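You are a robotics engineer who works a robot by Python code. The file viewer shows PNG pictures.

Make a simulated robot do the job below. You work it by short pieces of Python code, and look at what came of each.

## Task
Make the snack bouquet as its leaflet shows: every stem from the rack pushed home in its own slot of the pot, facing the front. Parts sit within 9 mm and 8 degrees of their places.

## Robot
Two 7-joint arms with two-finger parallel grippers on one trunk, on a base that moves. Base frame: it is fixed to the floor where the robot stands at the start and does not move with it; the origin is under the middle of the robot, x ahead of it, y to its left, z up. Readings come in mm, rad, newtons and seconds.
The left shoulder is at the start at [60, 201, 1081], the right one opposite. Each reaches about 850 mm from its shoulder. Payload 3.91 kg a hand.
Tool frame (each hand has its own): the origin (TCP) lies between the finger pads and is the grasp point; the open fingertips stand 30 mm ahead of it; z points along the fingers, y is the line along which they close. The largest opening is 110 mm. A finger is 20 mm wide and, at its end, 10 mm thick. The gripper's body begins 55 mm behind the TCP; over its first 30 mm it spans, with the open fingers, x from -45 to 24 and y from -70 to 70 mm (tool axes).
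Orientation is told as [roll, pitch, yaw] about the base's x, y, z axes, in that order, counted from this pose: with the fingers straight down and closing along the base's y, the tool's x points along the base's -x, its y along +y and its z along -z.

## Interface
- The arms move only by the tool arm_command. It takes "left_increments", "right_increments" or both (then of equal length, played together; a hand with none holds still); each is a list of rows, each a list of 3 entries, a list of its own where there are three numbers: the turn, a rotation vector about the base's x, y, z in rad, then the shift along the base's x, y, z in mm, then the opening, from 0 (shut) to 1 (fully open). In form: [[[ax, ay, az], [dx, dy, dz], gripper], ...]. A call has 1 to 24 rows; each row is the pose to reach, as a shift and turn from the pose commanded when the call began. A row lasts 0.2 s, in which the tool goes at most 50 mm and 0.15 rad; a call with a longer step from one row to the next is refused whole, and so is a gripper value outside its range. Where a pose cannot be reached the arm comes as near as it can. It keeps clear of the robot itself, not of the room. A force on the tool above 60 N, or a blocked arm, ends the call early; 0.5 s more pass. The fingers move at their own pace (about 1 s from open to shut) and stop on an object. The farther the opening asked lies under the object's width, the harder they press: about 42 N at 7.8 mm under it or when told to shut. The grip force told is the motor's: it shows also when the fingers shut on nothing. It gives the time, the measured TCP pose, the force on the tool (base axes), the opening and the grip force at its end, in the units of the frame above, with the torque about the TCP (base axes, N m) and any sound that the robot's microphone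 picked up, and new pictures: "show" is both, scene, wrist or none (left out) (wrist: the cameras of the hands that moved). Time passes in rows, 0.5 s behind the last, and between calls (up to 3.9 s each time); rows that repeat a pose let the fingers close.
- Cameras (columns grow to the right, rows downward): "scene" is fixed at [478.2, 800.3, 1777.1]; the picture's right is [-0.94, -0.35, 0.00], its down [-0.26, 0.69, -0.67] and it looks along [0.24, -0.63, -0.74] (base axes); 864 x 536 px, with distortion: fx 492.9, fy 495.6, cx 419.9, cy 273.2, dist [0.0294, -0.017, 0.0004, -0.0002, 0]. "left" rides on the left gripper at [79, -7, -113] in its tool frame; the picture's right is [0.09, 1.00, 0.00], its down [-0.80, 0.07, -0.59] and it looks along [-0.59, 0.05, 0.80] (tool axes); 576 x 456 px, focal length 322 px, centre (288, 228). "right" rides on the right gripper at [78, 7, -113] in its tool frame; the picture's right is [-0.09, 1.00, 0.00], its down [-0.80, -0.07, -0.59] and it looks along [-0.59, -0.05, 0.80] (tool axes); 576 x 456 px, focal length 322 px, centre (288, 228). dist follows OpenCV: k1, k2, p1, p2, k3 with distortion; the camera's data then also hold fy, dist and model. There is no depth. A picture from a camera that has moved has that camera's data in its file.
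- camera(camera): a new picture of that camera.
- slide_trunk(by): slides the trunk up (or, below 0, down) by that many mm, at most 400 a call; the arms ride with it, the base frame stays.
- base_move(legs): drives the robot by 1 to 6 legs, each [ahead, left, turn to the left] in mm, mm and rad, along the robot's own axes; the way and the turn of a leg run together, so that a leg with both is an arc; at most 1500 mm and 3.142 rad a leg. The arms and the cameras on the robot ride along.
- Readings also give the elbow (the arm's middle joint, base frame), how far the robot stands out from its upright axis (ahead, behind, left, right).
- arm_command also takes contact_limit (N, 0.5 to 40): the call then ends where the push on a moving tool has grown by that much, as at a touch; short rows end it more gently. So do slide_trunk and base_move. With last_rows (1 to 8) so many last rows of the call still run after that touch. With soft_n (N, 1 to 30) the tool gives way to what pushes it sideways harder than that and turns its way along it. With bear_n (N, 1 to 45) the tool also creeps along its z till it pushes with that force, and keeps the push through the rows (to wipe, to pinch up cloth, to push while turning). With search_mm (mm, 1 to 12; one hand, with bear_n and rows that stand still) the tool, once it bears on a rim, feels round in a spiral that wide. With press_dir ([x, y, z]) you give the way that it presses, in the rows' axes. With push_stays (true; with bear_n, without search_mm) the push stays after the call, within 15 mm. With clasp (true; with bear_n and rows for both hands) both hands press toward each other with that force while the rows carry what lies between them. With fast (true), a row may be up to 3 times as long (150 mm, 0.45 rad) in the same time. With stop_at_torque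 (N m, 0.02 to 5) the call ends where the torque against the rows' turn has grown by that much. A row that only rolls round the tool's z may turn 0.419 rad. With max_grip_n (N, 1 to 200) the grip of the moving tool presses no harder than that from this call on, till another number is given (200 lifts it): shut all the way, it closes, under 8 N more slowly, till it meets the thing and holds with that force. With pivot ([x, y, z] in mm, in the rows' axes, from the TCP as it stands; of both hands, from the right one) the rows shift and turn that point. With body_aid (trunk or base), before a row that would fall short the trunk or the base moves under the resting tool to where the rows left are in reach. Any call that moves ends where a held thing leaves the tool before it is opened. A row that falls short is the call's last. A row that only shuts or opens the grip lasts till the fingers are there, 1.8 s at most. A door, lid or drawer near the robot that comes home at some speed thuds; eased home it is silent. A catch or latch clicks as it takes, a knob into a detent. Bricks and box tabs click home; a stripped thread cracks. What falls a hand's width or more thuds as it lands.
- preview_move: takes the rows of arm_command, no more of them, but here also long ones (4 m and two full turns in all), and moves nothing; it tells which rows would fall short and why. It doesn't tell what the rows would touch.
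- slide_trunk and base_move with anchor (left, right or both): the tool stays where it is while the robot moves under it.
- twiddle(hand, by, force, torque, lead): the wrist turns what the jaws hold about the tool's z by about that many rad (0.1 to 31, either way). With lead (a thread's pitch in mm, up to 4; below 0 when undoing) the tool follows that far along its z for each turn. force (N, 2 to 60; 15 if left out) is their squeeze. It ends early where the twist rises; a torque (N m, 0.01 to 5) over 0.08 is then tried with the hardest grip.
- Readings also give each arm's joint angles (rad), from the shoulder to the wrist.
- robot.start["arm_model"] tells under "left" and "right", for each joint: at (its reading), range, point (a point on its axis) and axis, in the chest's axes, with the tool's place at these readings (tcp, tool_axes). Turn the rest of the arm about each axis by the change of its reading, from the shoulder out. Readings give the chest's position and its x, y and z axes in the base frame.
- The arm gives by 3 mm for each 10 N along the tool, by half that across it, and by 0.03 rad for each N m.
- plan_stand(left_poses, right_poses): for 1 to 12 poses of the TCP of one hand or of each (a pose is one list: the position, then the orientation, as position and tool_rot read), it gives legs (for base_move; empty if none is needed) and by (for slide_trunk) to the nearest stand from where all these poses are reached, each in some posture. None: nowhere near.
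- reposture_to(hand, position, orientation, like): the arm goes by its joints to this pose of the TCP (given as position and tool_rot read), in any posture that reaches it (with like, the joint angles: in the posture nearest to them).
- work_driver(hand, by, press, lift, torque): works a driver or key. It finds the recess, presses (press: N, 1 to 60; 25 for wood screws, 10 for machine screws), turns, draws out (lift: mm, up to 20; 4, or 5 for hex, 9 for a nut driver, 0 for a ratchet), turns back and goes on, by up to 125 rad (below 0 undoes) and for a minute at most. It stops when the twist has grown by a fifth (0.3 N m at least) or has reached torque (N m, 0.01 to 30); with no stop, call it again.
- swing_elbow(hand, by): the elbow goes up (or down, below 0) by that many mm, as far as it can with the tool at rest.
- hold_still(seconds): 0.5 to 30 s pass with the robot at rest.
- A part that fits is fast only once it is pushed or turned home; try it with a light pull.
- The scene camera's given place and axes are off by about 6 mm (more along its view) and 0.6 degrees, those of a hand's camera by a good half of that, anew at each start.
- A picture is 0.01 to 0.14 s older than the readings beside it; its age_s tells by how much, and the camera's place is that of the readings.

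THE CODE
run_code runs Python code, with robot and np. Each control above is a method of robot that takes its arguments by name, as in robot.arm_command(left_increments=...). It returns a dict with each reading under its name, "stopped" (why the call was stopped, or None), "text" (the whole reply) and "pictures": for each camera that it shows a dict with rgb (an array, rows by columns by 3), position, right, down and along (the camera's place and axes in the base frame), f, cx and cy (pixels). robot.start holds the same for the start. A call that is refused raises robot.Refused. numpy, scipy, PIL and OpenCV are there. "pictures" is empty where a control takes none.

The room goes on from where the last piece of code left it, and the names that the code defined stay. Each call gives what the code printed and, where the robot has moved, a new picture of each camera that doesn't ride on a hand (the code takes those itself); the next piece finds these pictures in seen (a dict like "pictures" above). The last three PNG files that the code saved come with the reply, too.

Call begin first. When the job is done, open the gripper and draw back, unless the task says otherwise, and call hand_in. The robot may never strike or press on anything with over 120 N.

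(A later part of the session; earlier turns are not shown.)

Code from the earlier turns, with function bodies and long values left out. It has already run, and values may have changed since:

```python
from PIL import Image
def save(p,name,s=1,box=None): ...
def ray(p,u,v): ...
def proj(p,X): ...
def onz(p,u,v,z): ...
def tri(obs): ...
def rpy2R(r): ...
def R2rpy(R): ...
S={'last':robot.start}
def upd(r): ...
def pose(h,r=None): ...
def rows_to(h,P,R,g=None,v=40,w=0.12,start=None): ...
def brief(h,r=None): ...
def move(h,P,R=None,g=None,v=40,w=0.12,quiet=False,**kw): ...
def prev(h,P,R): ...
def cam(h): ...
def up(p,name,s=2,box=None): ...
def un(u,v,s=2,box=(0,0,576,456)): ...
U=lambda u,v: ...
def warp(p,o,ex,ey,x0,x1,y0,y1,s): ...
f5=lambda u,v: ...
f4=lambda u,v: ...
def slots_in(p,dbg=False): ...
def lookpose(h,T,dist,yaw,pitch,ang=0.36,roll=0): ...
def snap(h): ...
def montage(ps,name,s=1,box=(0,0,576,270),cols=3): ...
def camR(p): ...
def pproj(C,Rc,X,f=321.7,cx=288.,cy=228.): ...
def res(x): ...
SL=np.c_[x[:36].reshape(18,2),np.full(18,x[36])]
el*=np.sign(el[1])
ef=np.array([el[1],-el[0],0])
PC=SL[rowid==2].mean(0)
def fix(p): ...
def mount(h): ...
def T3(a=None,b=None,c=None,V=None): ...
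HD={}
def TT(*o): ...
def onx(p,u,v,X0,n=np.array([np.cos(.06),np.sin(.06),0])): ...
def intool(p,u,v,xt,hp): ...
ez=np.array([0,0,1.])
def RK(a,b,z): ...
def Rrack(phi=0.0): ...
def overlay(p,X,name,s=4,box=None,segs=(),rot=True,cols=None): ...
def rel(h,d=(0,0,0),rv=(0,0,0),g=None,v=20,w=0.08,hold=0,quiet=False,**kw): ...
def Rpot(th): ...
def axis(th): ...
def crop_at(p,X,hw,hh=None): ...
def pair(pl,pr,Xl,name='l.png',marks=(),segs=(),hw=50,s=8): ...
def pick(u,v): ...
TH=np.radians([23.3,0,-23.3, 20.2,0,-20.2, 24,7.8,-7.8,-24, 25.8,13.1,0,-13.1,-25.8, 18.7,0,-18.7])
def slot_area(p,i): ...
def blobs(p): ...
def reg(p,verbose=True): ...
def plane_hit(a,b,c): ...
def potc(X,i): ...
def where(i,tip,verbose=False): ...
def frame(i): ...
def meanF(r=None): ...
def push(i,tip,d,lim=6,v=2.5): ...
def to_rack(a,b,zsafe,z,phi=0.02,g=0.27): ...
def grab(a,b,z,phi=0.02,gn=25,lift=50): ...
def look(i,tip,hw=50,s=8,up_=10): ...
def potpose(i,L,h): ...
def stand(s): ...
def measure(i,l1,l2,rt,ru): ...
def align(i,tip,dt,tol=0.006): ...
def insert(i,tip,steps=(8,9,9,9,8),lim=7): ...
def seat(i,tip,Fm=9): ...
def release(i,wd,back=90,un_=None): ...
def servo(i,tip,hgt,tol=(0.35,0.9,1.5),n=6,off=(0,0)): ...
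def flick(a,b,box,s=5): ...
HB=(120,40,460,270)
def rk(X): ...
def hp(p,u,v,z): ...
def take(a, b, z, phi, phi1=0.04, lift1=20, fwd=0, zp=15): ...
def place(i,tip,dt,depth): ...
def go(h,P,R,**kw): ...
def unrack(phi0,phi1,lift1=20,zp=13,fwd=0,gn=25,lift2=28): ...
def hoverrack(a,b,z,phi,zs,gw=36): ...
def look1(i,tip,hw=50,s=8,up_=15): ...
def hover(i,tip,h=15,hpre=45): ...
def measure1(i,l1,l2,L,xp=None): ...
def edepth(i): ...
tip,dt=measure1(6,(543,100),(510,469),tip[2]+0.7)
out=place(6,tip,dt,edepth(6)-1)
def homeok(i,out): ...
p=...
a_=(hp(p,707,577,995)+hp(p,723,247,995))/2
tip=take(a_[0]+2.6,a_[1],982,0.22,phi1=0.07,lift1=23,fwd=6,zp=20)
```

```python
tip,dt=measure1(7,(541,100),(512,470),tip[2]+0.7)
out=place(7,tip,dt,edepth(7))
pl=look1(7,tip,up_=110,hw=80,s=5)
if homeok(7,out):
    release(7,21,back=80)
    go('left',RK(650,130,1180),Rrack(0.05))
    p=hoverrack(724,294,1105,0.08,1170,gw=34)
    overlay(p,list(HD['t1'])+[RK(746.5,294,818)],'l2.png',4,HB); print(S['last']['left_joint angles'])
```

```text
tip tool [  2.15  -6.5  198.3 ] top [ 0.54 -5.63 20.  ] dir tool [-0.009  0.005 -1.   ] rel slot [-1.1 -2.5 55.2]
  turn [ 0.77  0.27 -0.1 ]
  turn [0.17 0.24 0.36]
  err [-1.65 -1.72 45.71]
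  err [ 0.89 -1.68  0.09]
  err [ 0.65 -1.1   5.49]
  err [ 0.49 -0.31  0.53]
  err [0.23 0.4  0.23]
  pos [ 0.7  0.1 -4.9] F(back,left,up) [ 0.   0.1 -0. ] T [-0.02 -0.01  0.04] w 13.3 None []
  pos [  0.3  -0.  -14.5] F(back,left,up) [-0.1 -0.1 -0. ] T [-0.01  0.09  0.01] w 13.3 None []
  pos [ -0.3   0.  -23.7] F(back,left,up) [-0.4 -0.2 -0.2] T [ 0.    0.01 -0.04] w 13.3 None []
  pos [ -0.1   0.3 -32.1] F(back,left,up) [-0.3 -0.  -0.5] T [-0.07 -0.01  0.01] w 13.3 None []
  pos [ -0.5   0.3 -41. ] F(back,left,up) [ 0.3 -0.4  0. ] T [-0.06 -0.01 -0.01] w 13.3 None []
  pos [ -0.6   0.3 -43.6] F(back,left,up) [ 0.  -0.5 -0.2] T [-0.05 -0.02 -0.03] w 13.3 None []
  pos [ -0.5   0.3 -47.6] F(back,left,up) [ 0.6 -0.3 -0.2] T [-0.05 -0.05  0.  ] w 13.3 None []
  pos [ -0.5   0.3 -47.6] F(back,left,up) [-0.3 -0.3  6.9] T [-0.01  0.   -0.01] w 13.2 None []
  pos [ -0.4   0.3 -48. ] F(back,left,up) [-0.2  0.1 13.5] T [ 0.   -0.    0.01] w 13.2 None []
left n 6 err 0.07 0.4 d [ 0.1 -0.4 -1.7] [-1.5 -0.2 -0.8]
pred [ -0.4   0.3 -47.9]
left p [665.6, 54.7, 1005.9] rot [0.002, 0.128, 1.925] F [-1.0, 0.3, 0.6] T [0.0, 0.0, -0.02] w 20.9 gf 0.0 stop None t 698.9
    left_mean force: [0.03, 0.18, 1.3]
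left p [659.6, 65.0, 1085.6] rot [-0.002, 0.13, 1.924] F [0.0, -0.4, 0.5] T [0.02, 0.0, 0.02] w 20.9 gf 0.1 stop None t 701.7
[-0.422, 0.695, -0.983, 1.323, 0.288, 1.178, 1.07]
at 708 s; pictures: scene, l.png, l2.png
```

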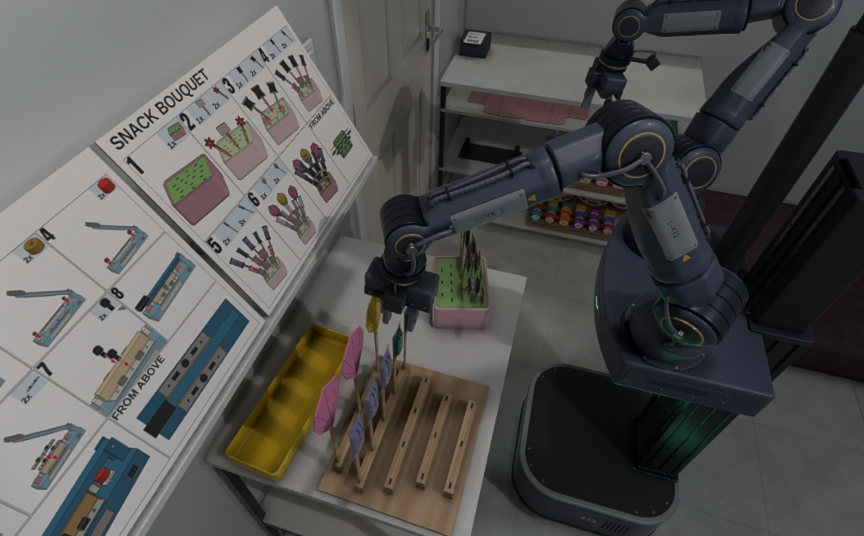

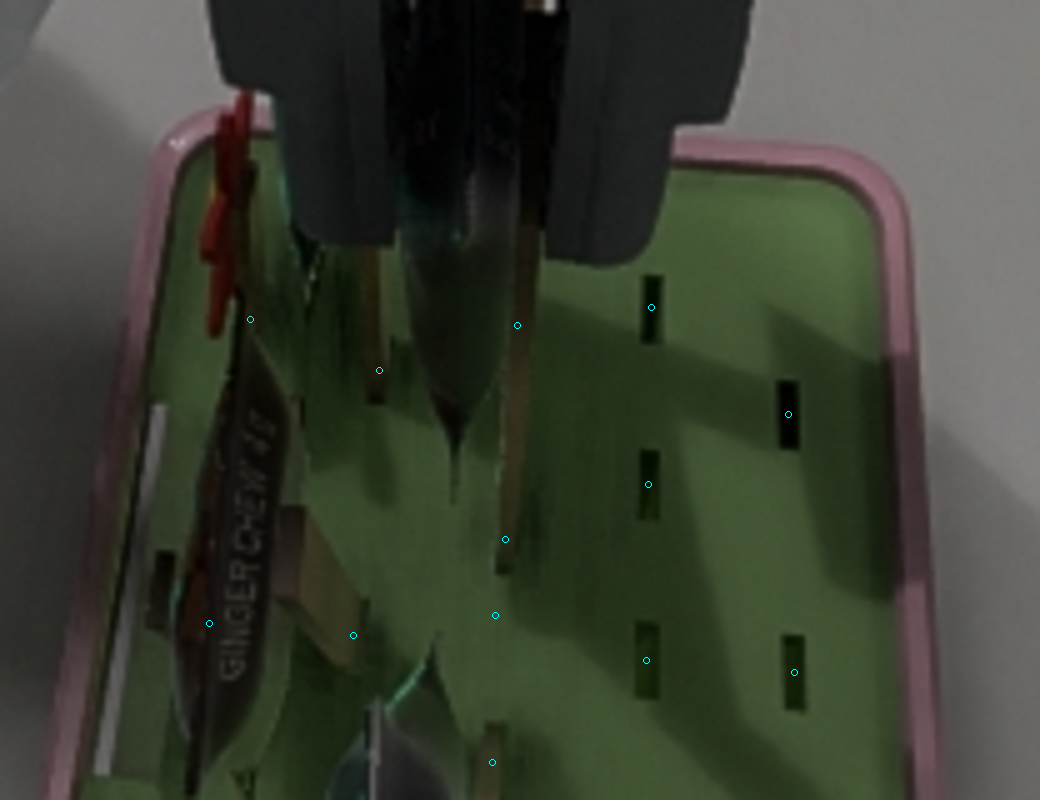

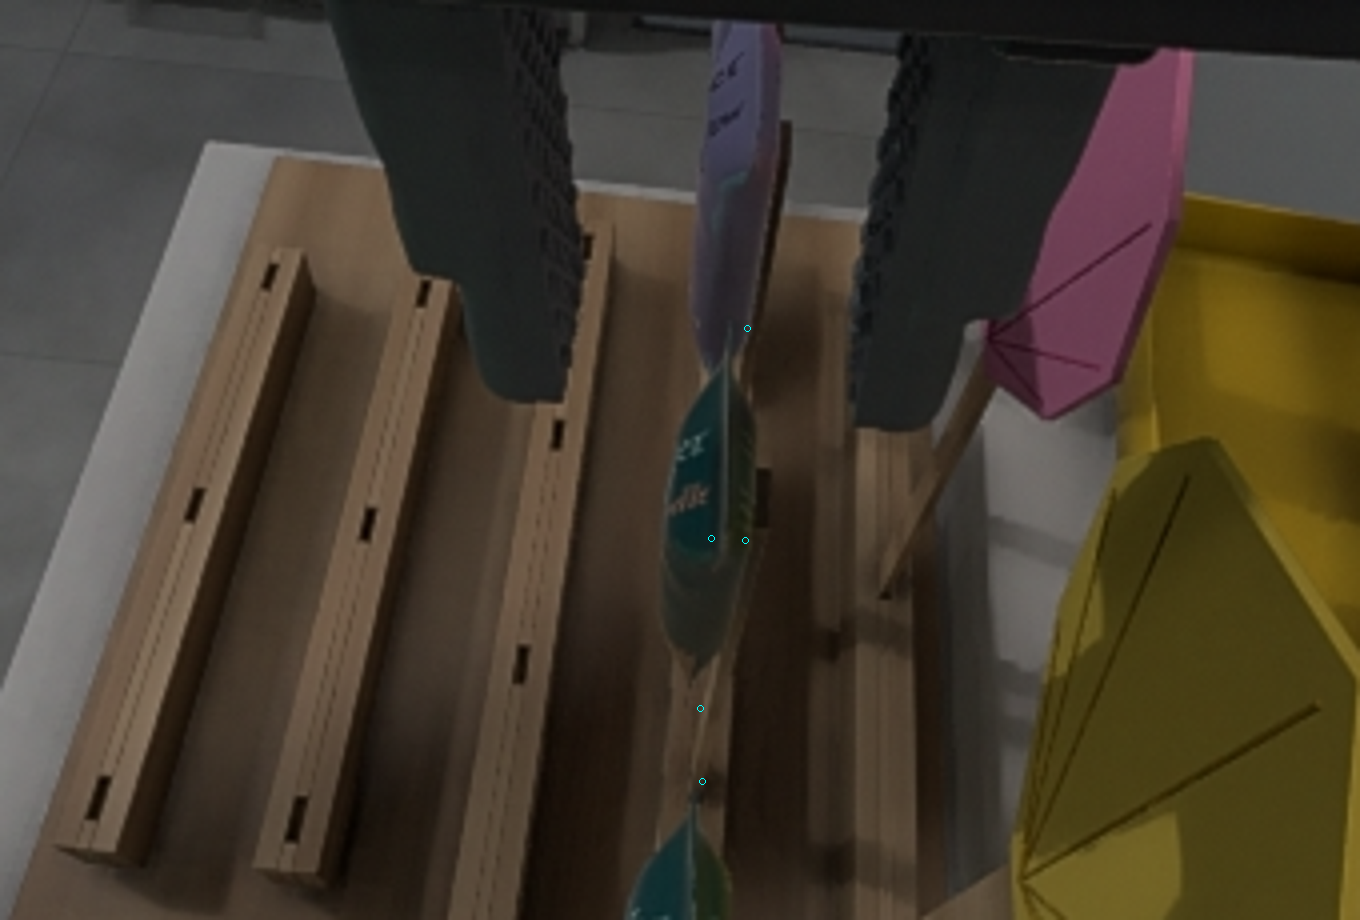

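```python
a_=(hp(p,722,535,1056.5)+hp(p,728,322,1056.5))/2; print(a_)
tip=take(a_[0]+2.7,a_[1],1038,0.07,phi1=0.04,lift1=20,fwd=0,zp=20)
go('left',RK(690,294,1110),Rrack(0.02))
go('left',RK(680,230,1290),Rrack(0))
hover(11,tip,h=55,hpre=180)
pl=look1(11,tip,up_=30)
```

```text
[ 729.387  293.837 1056.5  ]
left p [710.9, 338.2, 1038.1] rot [-0.078, 0.005, 1.631] F [-0.3, 0.0, 0.4] T [0.01, 0.02, 0.02] w 33.8 gf 0.0 stop None t 712.2
left p [710.3, 338.9, 1037.4] rot [-0.07, 0.003, 1.637] F [-0.5, -0.3, 0.6] T [0.0, 0.01, -0.04] w 15.9 gf 8.1 stop None t 715.2
    left_mean force: [-0.01, -0.09, -0.14]
left p [710.2, 336.5, 1057.9] rot [-0.067, 0.003, 1.638] F [-0.9, 0.2, 0.3] T [0.0, 0.11, 0.0] w 15.7 gf 7.4 stop None t 716.5
    left_mean force: [-0.49, 0.04, 0.26]
left p [710.7, 338.3, 1060.2] rot [-0.048, 0.008, 1.636] F [0.0, 0.1, -0.1] T [0.03, 0.02, 0.0] w 15.6 gf 7.0 stop None t 717.4
    left_mean force: [-0.16, 0.38, 0.02]
left p [711.0, 337.9, 1060.4] rot [-0.045, 0.007, 1.638] F [-0.4, -0.1, -0.4] T [-0.01, 0.03, -0.01] w 14.7 gf 23.6 stop None t 718.3
    left_mean force: [-0.19, -0.1, -0.24]
left p [708.8, 337.9, 1088.3] rot [-0.045, 0.007, 1.638] F [0.4, 0.6, -0.4] T [0.0, 0.01, -0.02] w 14.7 gf 23.9 stop None t 719.6
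    left_mean force: [0.41, -0.03, -0.1]
[-0.979, 0.616, -1.082, 1.564, 0.433, 1.218, 1.684]
left n 6 err 0.1 0.63 d [ 0.2 -0.4  0.8] [-3.4 -1.6 -2.3]
pred [ 0.   0.7 53.8]
at 730 s; pictures: scene, l.png
```

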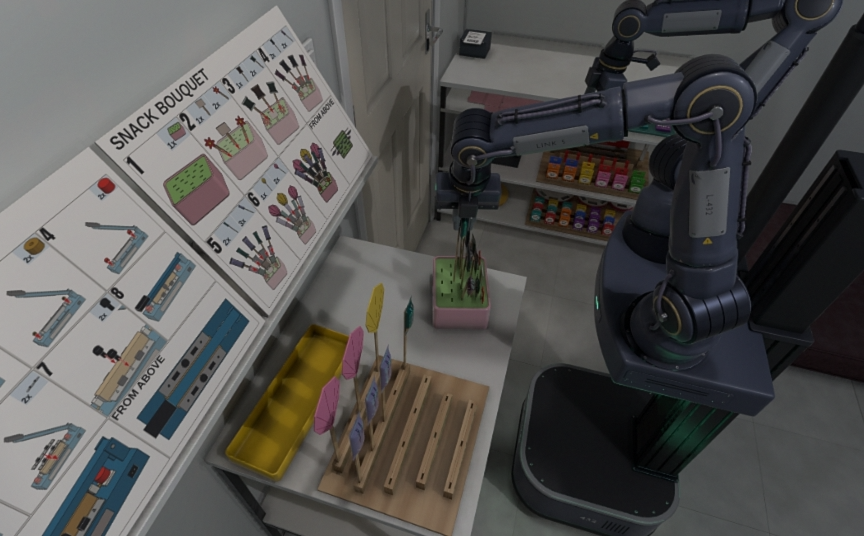

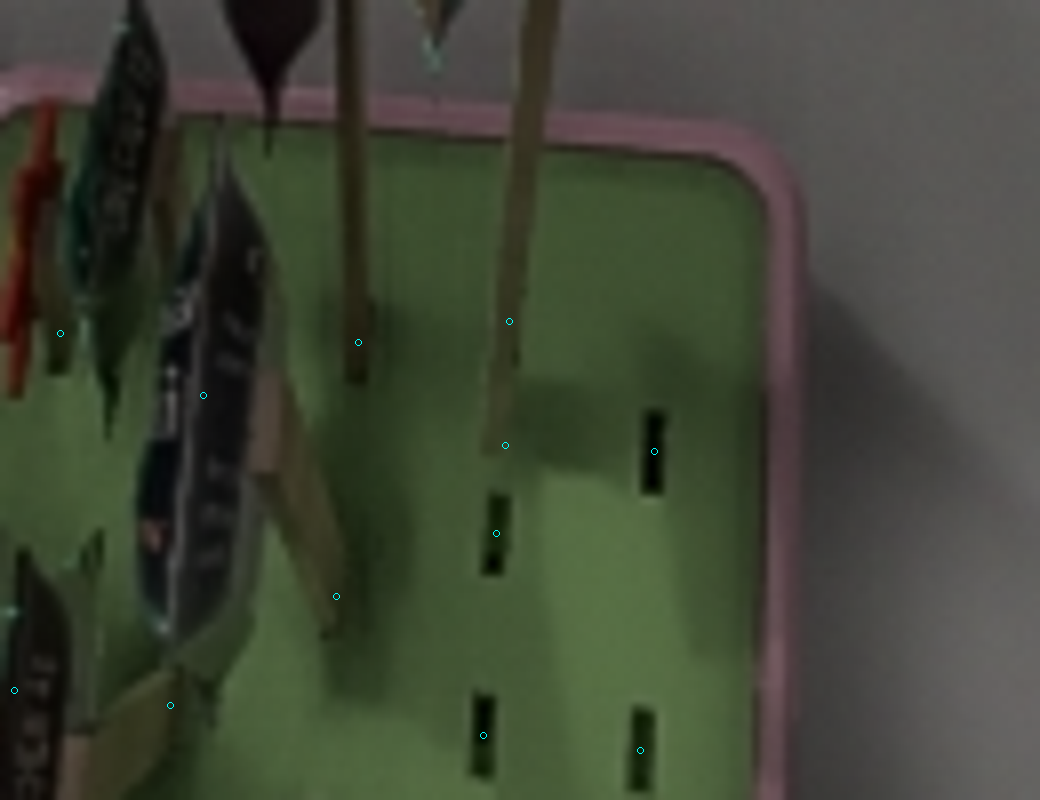

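```python
def trace(rows,guess,hw=32):
    # rows, guess in display coordinates of the last crop; centroid of 'wood' colour per row
    pl=S['pics'][0]; box,_,s,_=S['boxes']
    im=np.array(Image.fromarray(pl['rgb']).crop(box).resize(((box[2]-box[0])*s,(box[3]-box[1])*s),Image.BICUBIC).rotate(180)).astype(float)
    c=(im[...,0]-im[...,1])/(im[...,0]+im[...,1]+8)
    out=[]
    for v in rows:
        u0=int(np.interp(v,[guess[0][1],guess[1][1]],[guess[0][0],guess[1][0]])); pr_=c[v-6:v+7,u0-hw:u0+hw+1].mean(0)
        bgl=np.linspace(pr_[:4].mean(),pr_[-4:].mean(),len(pr_)); w=np.clip(pr_-bgl-0.3*(pr_-bgl).max(),0,None)
        out.append((u0-hw+(w*np.arange(len(w))).sum()/w.sum()+.5,v,(pr_-bgl).max()))
    out=np.array(out); k=np.polyfit(out[:,1],out[:,0],1)
    vs=np.arange(guess[1][1]-50,guess[1][1]+40); prof=np.array([c[v,int(np.polyval(k,v))-5:int(np.polyval(k,v))+6].mean() for v in vs])
    hi,lo=prof[:20].mean(),prof[-22:].mean(); ve=vs[np.nonzero(prof>(hi+lo)/2)[0].max()]
    print(out.T.round(2),'end',ve,'u',np.polyval(k,[guess[0][1],ve]).round(1),'contrast',round(hi-lo,3))
    Image.fromarray(np.clip((c+0.25)*600,0,255).astype(np.uint8)).save('c.png')
    return (np.polyval(k,guess[0][1]),guess[0][1]),(np.polyval(k,ve),ve)
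l1,l2=trace(range(190,440,30),[(535,50),(494,457)])
```

```text
[[521.17 517.02 514.11 509.27 506.77 504.41 499.98 499.69 494.65]
 [190.   220.   250.   280.   310.   340.   370.   400.   430.  ]
 [  0.13   0.12   0.11   0.11   0.1    0.09   0.07   0.09   0.07]] end 449 u [535.1 492.7] contrast 0.066
at 730 s; pictures: c.png
```

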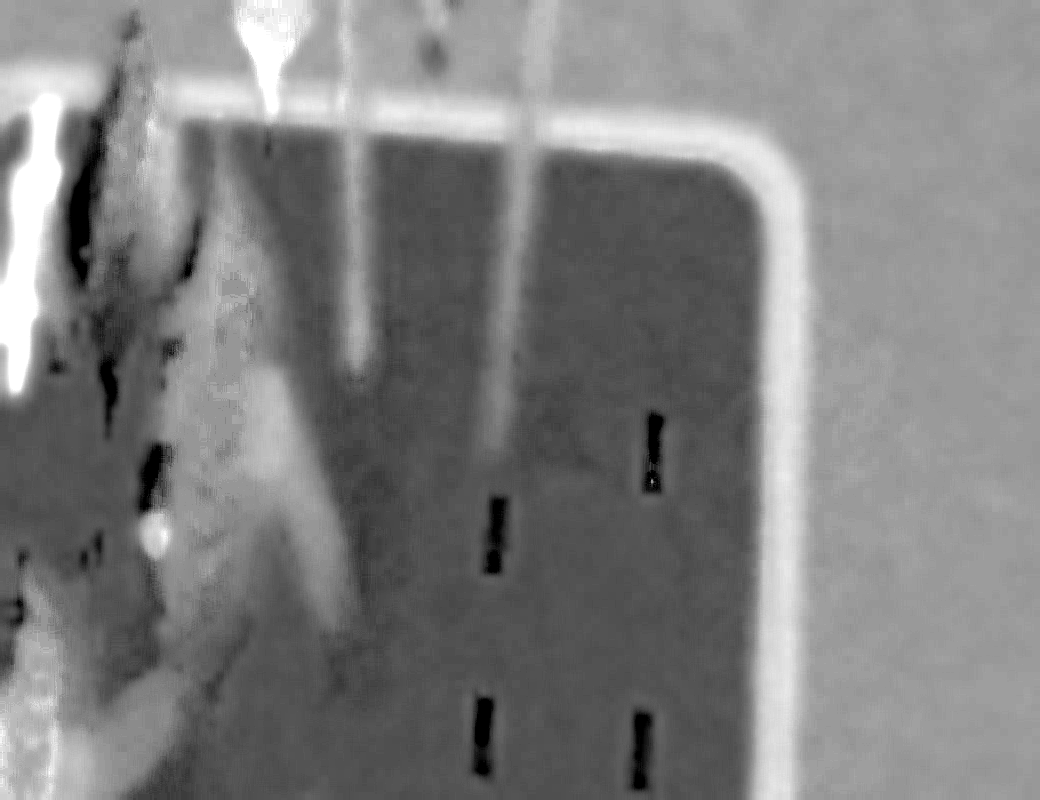

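```python
tip,dt=measure1(11,(536,50),(492.7,455),tip[2]+0.7)
out=place(11,tip,dt,edepth(11))
pl=look1(11,tip,up_=150,hw=80,s=5)
if homeok(11,out):
    release(11,23,back=85)
    go('left',RK(660,200,1190),Rrack(0.05))
    stand(0)
    p=hoverrack(723,486,1115,0.08,1180,gw=34)
    overlay(p,[RK(728,486+s_*20.5,1069) for s_ in (-1,1)]+[RK(746.5,486,818)],'l2.png',4,HB); print(S['last']['left_joint angles'])
```

```text
tip tool [ -1.47  -5.01 252.1 ] top [-0.37 -6.23 20.  ] dir tool [ 0.005 -0.005 -1.   ] rel slot [-1.6  2.2 53.1]
  turn [-0.22 -0.14  0.15]
  err [-1.61  2.27 44.22]
  err [-1.4   0.51  0.8 ]
  err [-1.37  0.5   6.7 ]
  err [-0.47  0.29 -0.29]
  err [-0.44  0.31 -0.32]
  err [ 0.32  0.22 -0.26]
  pos [ 0.8 -0.3 -5.2] F(back,left,up) [-0.  -0.2 -0.2] T [-0.03 -0.   -0.03] w 14.7 None []
  pos [  0.2  -0.1 -16.1] F(back,left,up) [ 0.1  0.  -0.2] T [-0.03 -0.02 -0.01] w 14.7 None []
  pos [  0.3  -0.5 -25.2] F(back,left,up) [-0.5  0.2  0.1] T [-0.02  0.05  0.  ] w 14.7 None []
  pos [  0.4  -0.6 -33.4] F(back,left,up) [-0.3 -0.  -0.2] T [-0.04 -0.   -0.  ] w 14.7 None []
  pos [  0.3  -0.2 -43.1] F(back,left,up) [ 0.  -0.1 -0.5] T [ 0.02 -0.01  0.01] w 14.7 None []
  pos [  0.3  -0.5 -46.4] F(back,left,up) [ 0.1  0.2 -0.1] T [0.03 0.06 0.  ] w 14.7 None []
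  pos [  0.3  -0.6 -47.4] F(back,left,up) [-0.2 -0.4  3.8] T [0.   0.03 0.01] w 14.7 None []
  pos [  0.4  -0.6 -47.1] F(back,left,up) [-1.1  0.  13.6] T [0.   0.12 0.03] w 14.7 None []
left n 5 err 0.04 0.11 d [ 0.7 -0.2  0.1] [-0.5 -2.8 -0.6]
pred [  0.5  -0.6 -47.1]
left p [676.1, 94.2, 1056.1] rot [0.0, 0.227, 1.929] F [-0.5, 0.6, 0.6] T [-0.03, -0.02, -0.04] w 22.9 gf 0.0 stop None t 750.6
    left_mean force: [-0.05, -0.07, 0.44]
left p [669.3, 114.6, 1138.3] rot [-0.002, 0.227, 1.929] F [0.7, 1.0, 1.0] T [0.0, -0.01, 0.01] w 22.9 gf 0.0 stop None t 753.6
base [186.5, 98.6, 0.09] None
[-0.316, 0.709, -1.005, 1.23, 0.335, 1.236, 0.97]
at 762 s; pictures: scene, l.png, l2.png
```

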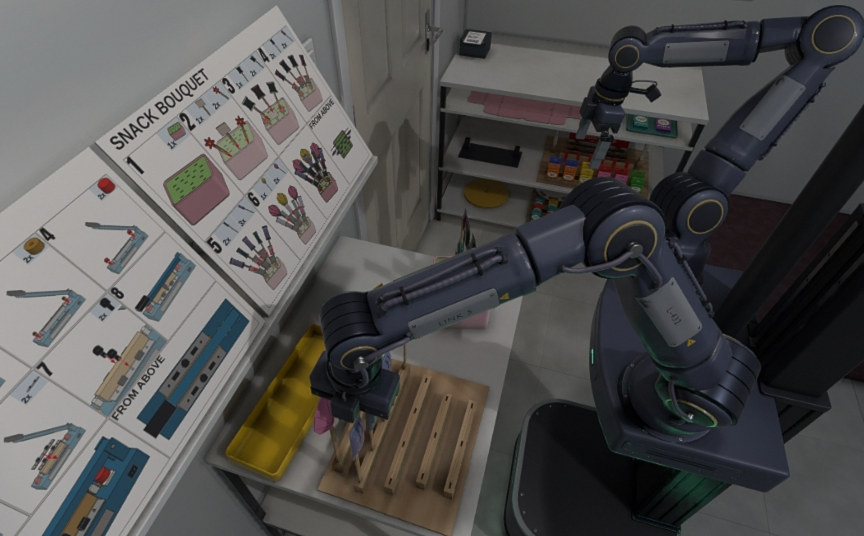

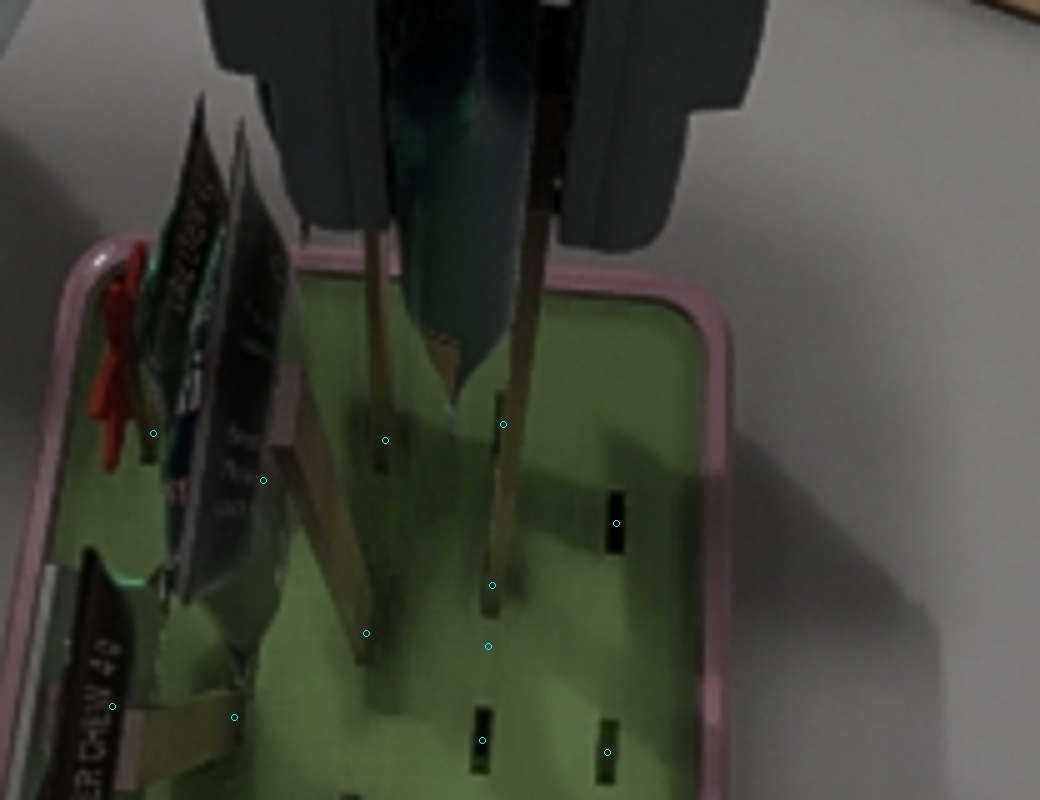

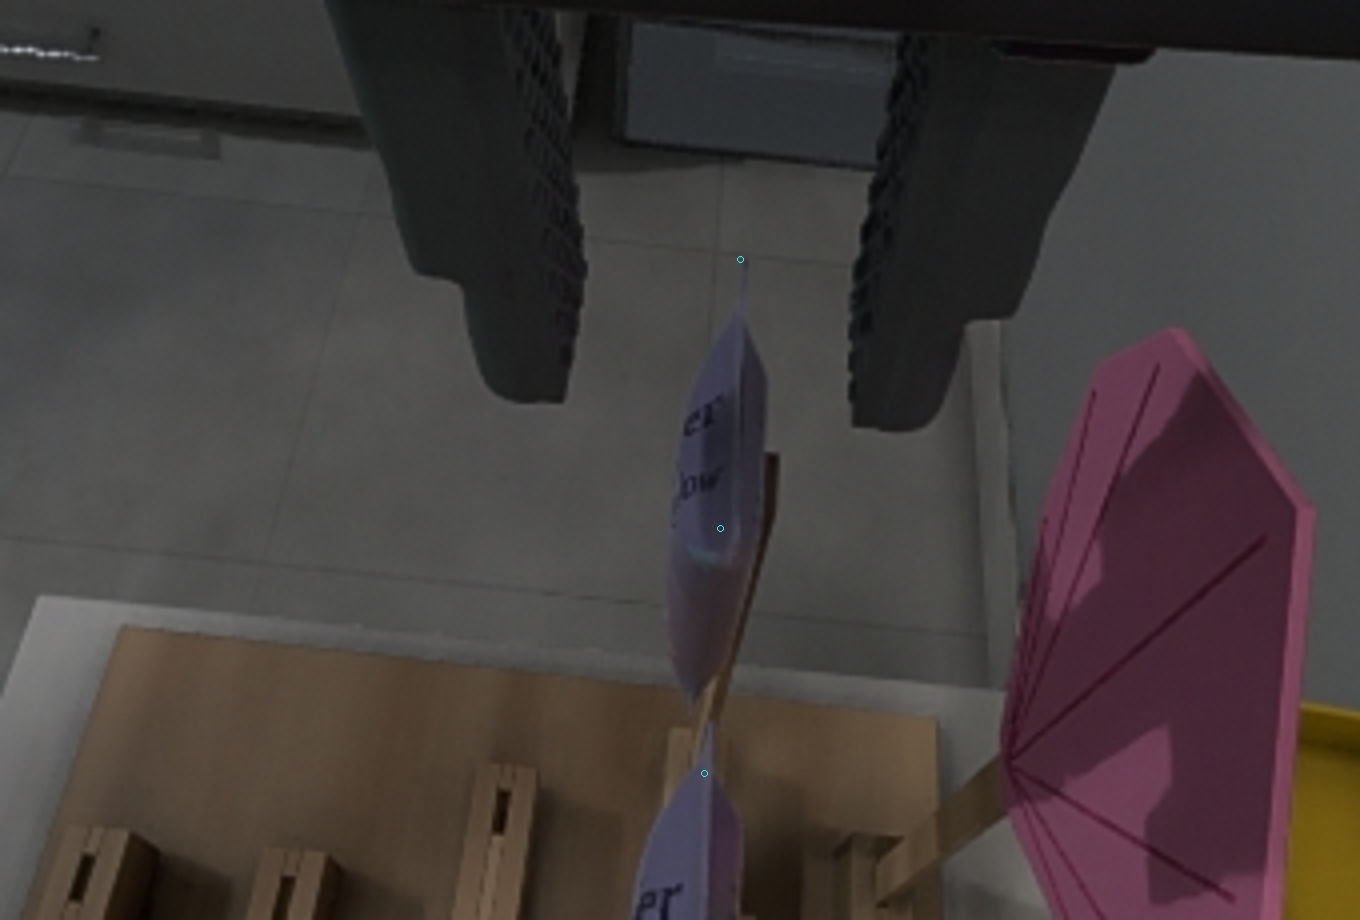

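```python
a_=(hp(p,736,527,1069)+hp(p,746,258,1069))/2; print(a_)
tip=take(a_[0]+2.9,a_[1],1042,0.07,phi1=0.04,lift1=20,fwd=0,zp=20)
go('left',RK(670,486,1115),Rrack(0.02))
go('left',RK(640,330,1260),Rrack(0))
hover(10,tip,h=60,hpre=180)
pl=look1(10,tip,up_=30)
```

```text
[ 729.353  486.434 1069.   ]
left p [698.1, 530.2, 1043.7] rot [-0.078, 0.0, 1.634] F [-0.8, 0.7, 0.0] T [0.01, 0.01, 0.04] w 33.7 gf 0.0 stop None t 765.7
left p [696.9, 531.0, 1043.3] rot [-0.073, 0.0, 1.631] F [0.2, 0.1, 0.0] T [-0.04, 0.04, 0.04] w 15.9 gf 9.9 stop None t 768.7
    left_mean force: [0.24, 0.0, -0.02]
left p [695.7, 531.1, 1062.9] rot [-0.071, 0.0, 1.631] F [-0.2, -0.1, 0.0] T [-0.01, 0.15, 0.02] w 15.8 gf 9.4 stop None t 770.0
    left_mean force: [-0.46, -0.2, -0.22]
left p [697.7, 530.1, 1065.8] rot [-0.045, 0.004, 1.632] F [-0.1, 0.4, 0.6] T [-0.01, 0.0, 0.0] w 15.3 gf 8.9 stop None t 770.9
    left_mean force: [-0.11, -0.23, -0.45]
left p [697.5, 530.0, 1065.5] rot [-0.045, 0.004, 1.632] F [-0.9, 0.1, -0.5] T [0.01, 0.0, -0.01] w 15.3 gf 24.2 stop None t 771.8
    left_mean force: [0.08, 0.01, -0.07]
left p [696.8, 530.5, 1093.1] rot [-0.045, 0.004, 1.634] F [0.2, -0.4, 0.0] T [0.01, -0.03, -0.01] w 15.3 gf 23.7 stop None t 773.1
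    left_mean force: [0.08, -0.06, 0.15]
[-1.065, 0.529, -1.059, 1.765, 0.613, 1.049, 1.618]
left n 3 err 0.05 0.1 d [-0.1  0.1  0.4] [-0.7 -0.3  0.1]
pred [-1.2  4.4 59.1]
at 783 s; pictures: scene, l.png
```

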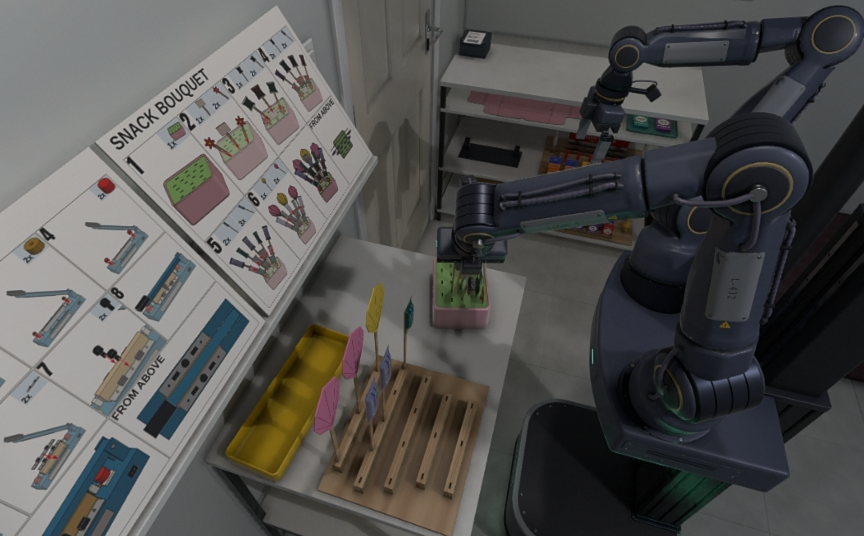

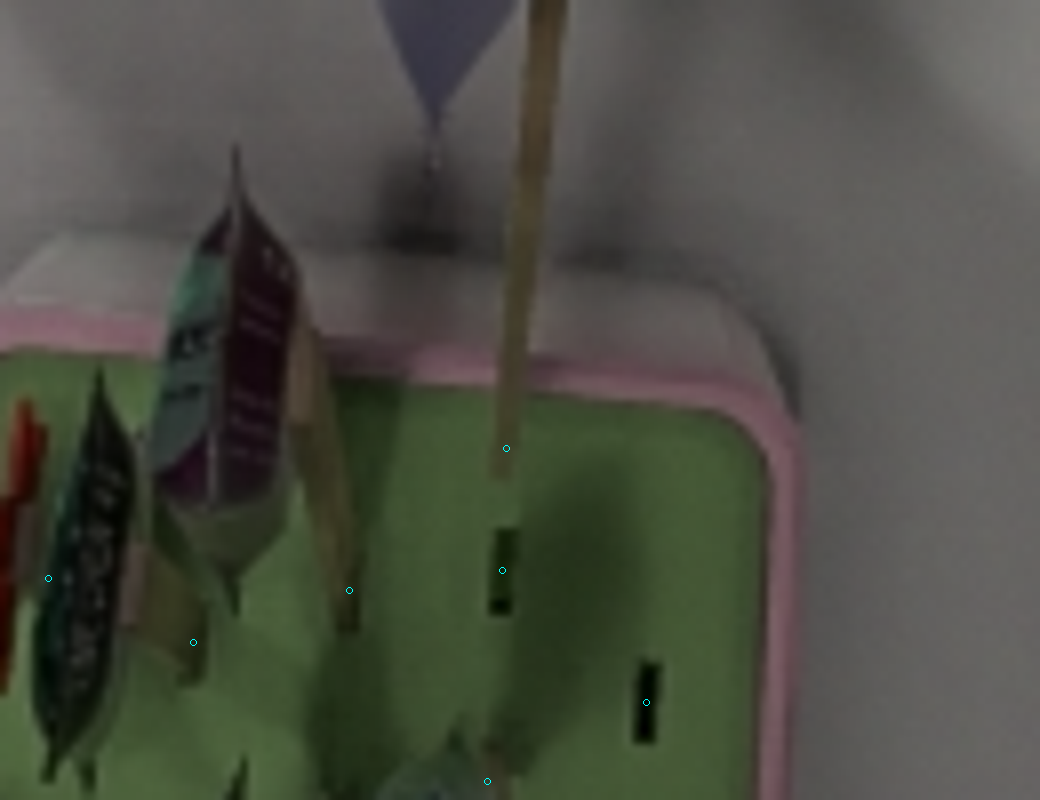

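```python
trace([150,200,420,440],[(540.5,100),(501.5,478)])
tip,dt=measure1(10,(540.5,100),(501.5,478),tip[2]+0.7)
out=place(10,tip,dt,edepth(10)-1)
pl=look1(10,tip,up_=150,hw=80,s=5)
if homeok(10,out):
    release(10,23,back=90)
    go('left',RK(650,280,1190),Rrack(0.05))
    p=hoverrack(723,422,1115,0.08,1180,gw=34)
    overlay(p,[RK(729,422+s_*20.5,1069) for s_ in (-1,1)]+[RK(746.5,422,818)],'l2.png',4,HB); print(S['last']['left_joint angles'])
```

```text
[[535.85 529.66 506.45 505.13]
 [150.   200.   420.   440.  ]
 [  0.06   0.04   0.12   0.1 ]] end 478 u [540.7 500.7] contrast 0.102
tip tool [  0.98  -6.49 258.  ] top [ 0.24 -6.74 20.  ] dir tool [-0.003 -0.001 -1.   ] rel slot [-1.6  3.4 58.4]
  turn [-0.19  0.14  0.04]
  err [-1.59  3.42 49.5 ]
  err [-0.47 -1.22  0.95]
  err [-0.45 -1.25  6.89]
  err [-0.07 -0.31  0.25]
  pos [ 0.2  0.9 -7.5] F(back,left,up) [ 0.3 -0.1 -0.3] T [-0.05  0.03 -0.02] w 15.3 None []
  pos [  0.1   0.4 -15.2] F(back,left,up) [0.1 0.4 0.1] T [0.02 0.02 0.03] w 15.3 None []
  pos [  0.1   0.6 -24.4] F(back,left,up) [-0.2  0.3 -0.5] T [-0.    0.08  0.01] w 15.3 None []
  pos [ -0.    0.2 -32.6] F(back,left,up) [-0.7  0.  -0.3] T [0.03 0.15 0.01] w 15.3 None []
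  pos [  0.1  -0.2 -42.2] F(back,left,up) [-0.3 -0.1  0.1] T [0.01 0.09 0.02] w 15.3 None []
  pos [ -0.5  -0.  -51. ] F(back,left,up) [0.2 0.1 0.1] T [-0.   -0.03 -0.  ] w 15.3 None []
  pos [ -0.2  -0.1 -54.7] F(back,left,up) [-0.3 -0.  -0.7] T [-0.02 -0.01  0.01] w 15.3 None []
  pos [ -0.1  -0.1 -57.7] F(back,left,up) [-0.1 -0.1 -0. ] T [-0.01  0.02 -0.  ] w 15.3 None []
  pos [ -0.1  -0.1 -57.8] F(back,left,up) [-1.   0.   7.5] T [ 0.03  0.13 -0.02] w 15.3 None []
  pos [  0.1   0.1 -58.4] F(back,left,up) [-1.4 -0.2 15.7] T [0.03 0.13 0.01] w 15.3 None []
left n 2 err 0.04 0.1 d [-0.1  0.6  0.2] [1.2 0.2 0.4]
pred [  0.1   0.1 -58.4]
left p [647.9, 160.5, 1036.8] rot [0.0, 0.443, 1.928] F [-0.6, -0.3, 0.7] T [-0.03, -0.03, 0.04] w 23.1 gf 0.1 stop None t 806.2
    left_mean force: [0.02, 0.12, 0.18]
left p [633.6, 198.9, 1117.5] rot [0.0, 0.444, 1.928] F [-0.4, -0.8, -0.5] T [0.0, 0.02, 0.02] w 23.1 gf 0.2 stop None t 809.2
[-0.494, 0.712, -1.052, 1.328, 0.333, 1.199, 1.07]
at 816 s; pictures: scene, c.png, l.png, l2.png
```

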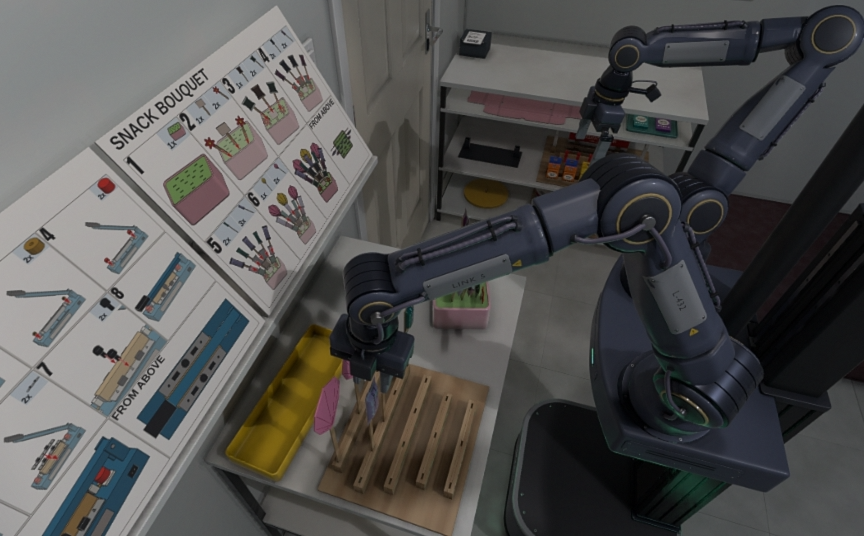

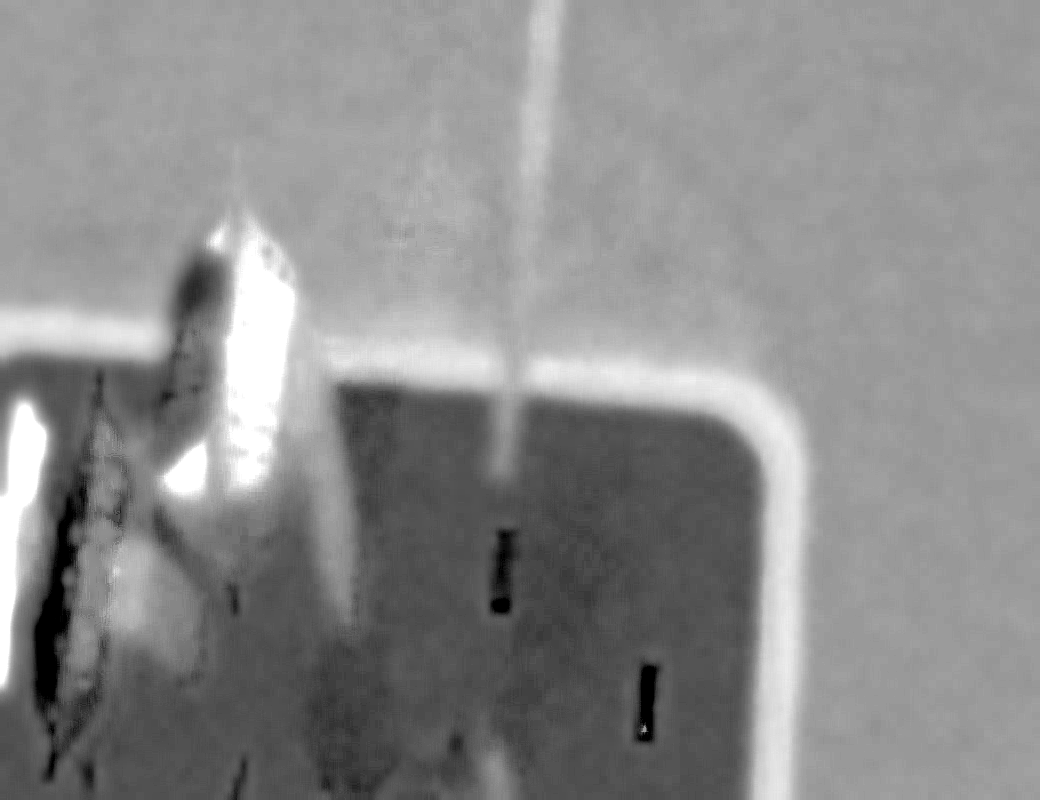

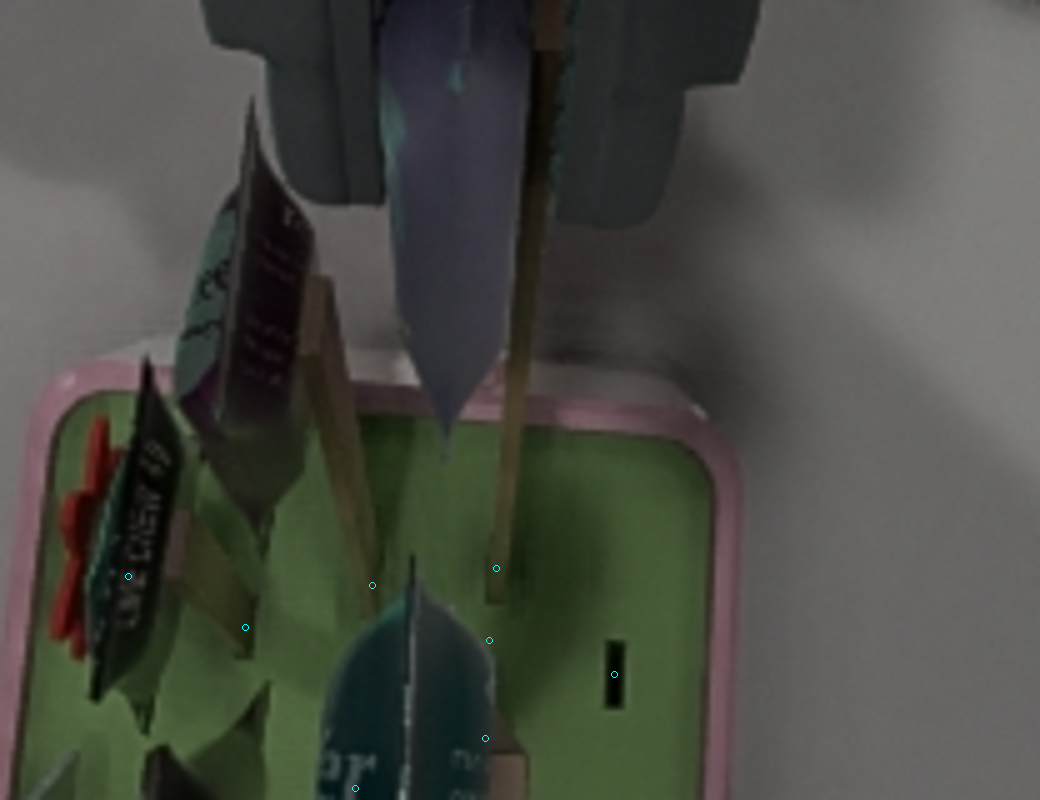

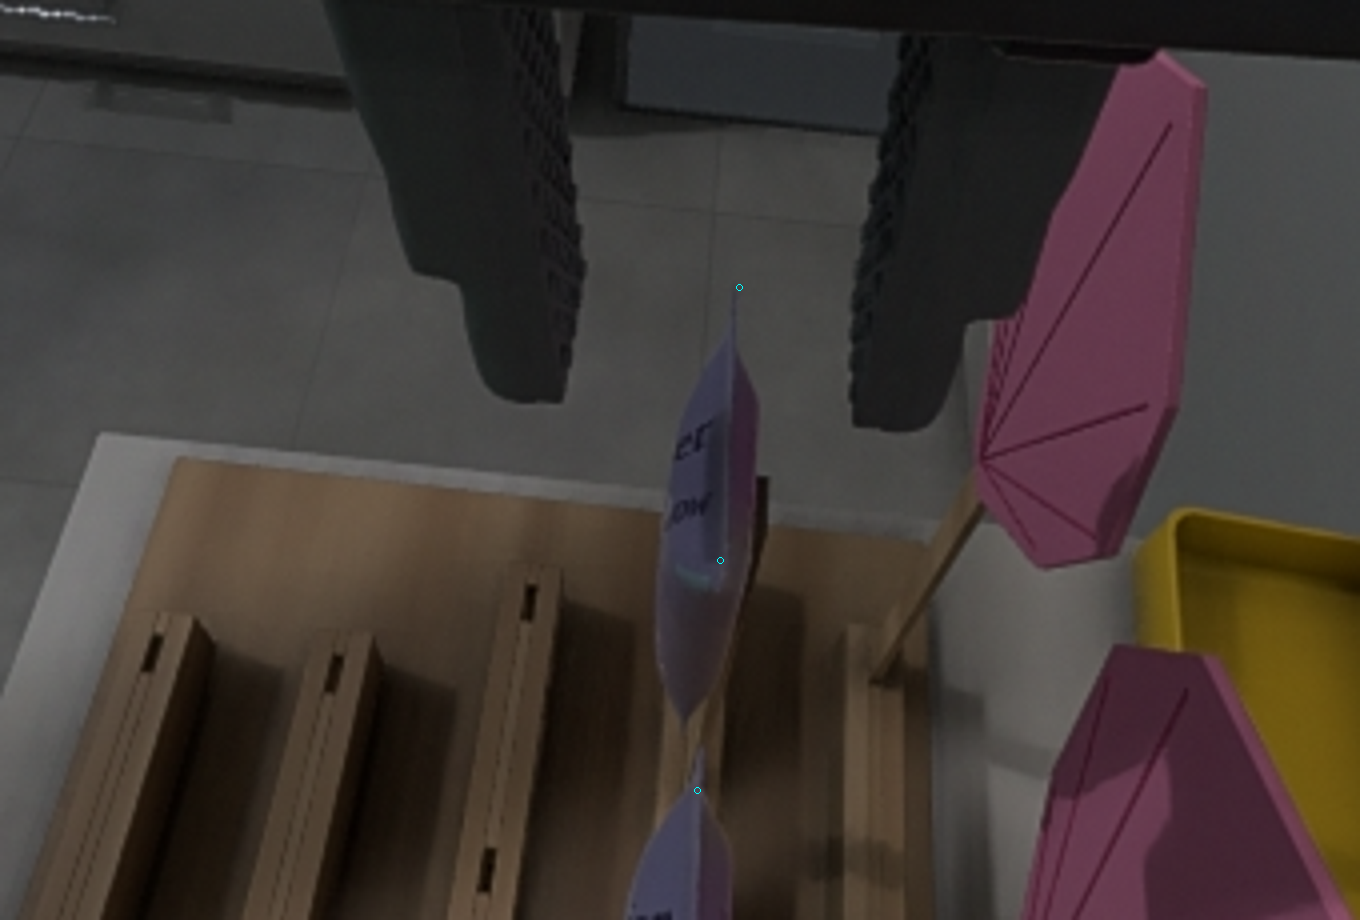

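```python
def PF(f,l,z): return np.array([PC[0],PC[1],0])+ef*f+el*l+ez*z
def stand(s,anchor=None):
    x,y,hd=S['last']['robot x, y, heading']
    T=np.array([186.4,101.3])+s*np.array([-np.sin(.087),np.cos(.087)]); d=T-[x,y]
    c,s_=np.cos(hd),np.sin(hd)
    kw={'anchor':anchor} if anchor else {}
    r=upd(robot.base_move(legs=[[float(c*d[0]+s_*d[1]),float(-s_*d[0]+c*d[1]),0.0]],**kw))
    print('base',r['robot x, y, heading'],r['stopped'],r['left_position'])
    if r['stopped']: raise Exception(r['stopped'])
def from_behind(i,tip,h=65,fb=75):
    R=Rpot(TH[i]); Pend=SL[i]+axis(TH[i])*h-R@tip
    f=(Pend-PC)@ef; Pb=Pend+ef*(fb-f)
    go('left',Pb,R,v=30)
    r=go('left',Pend,R,v=10,contact_limit=3); print(r['left_joint angles'])
a_=(hp(p,724,558,1069)+hp(p,736,285,1069))/2; print(a_)
tip=take(a_[0]+2.9,a_[1],1042,0.07,phi1=0.04,lift1=20,fwd=0,zp=20)
go('left',RK(670,422,1115),Rrack(0.02))
go('left',PF(72,240,1190),Rpot(0))
stand(-250,'left')
go('left',PF(75,200,1190),Rpot(0))
from_behind(12,tip)
pl=look1(12,tip,up_=30)
```

```text
[ 728.884  422.347 1069.   ]
left p [701.2, 469.5, 1042.7] rot [-0.07, 0.0, 1.632] F [0.2, 0.3, -0.4] T [-0.02, 0.01, -0.03] w 34.0 gf 0.0 stop None t 819.6
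left p [702.5, 468.5, 1042.6] rot [-0.062, -0.002, 1.633] F [1.1, 0.1, -0.2] T [0.0, 0.05, 0.02] w 15.9 gf 9.0 stop None t 822.6
    left_mean force: [0.29, 0.26, 0.01]
left p [702.1, 469.0, 1063.0] rot [-0.066, 0.002, 1.633] F [-0.8, 0.2, 0.2] T [0.0, 0.14, 0.02] w 15.9 gf 8.6 stop None t 823.9
    left_mean force: [-0.8, -0.05, -0.89]
left p [701.6, 467.7, 1062.8] rot [-0.037, 0.001, 1.633] F [-0.4, 0.2, 0.1] T [0.01, -0.03, -0.02] w 15.7 gf 7.7 stop None t 824.8
    left_mean force: [-0.21, -0.05, -0.31]
left p [701.5, 467.3, 1062.4] rot [-0.035, -0.001, 1.631] F [-0.2, -0.3, 0.7] T [0.04, -0.05, -0.02] w 15.3 gf 24.1 stop None t 825.7
    left_mean force: [0.14, 0.27, -0.26]
left p [699.7, 468.4, 1092.5] rot [-0.035, 0.0, 1.631] F [-0.2, -0.3, 0.0] T [0.04, -0.01, 0.02] w 15.3 gf 23.8 stop None t 827.0
    left_mean force: [-0.33, 0.02, -0.46]
base [206.7, -153.1, 0.086] None [668.4, 266.4, 1191.6]
[-0.958, 0.763, -1.159, 1.346, 0.346, 1.412, 1.731]
left n 6 err 0.08 0.19 d [0.2 0.1 0.1] [ 0.8 -1.2  1.5]
pred [-0.4  0.2 62.3]
at 842 s; pictures: scene, l.png
```

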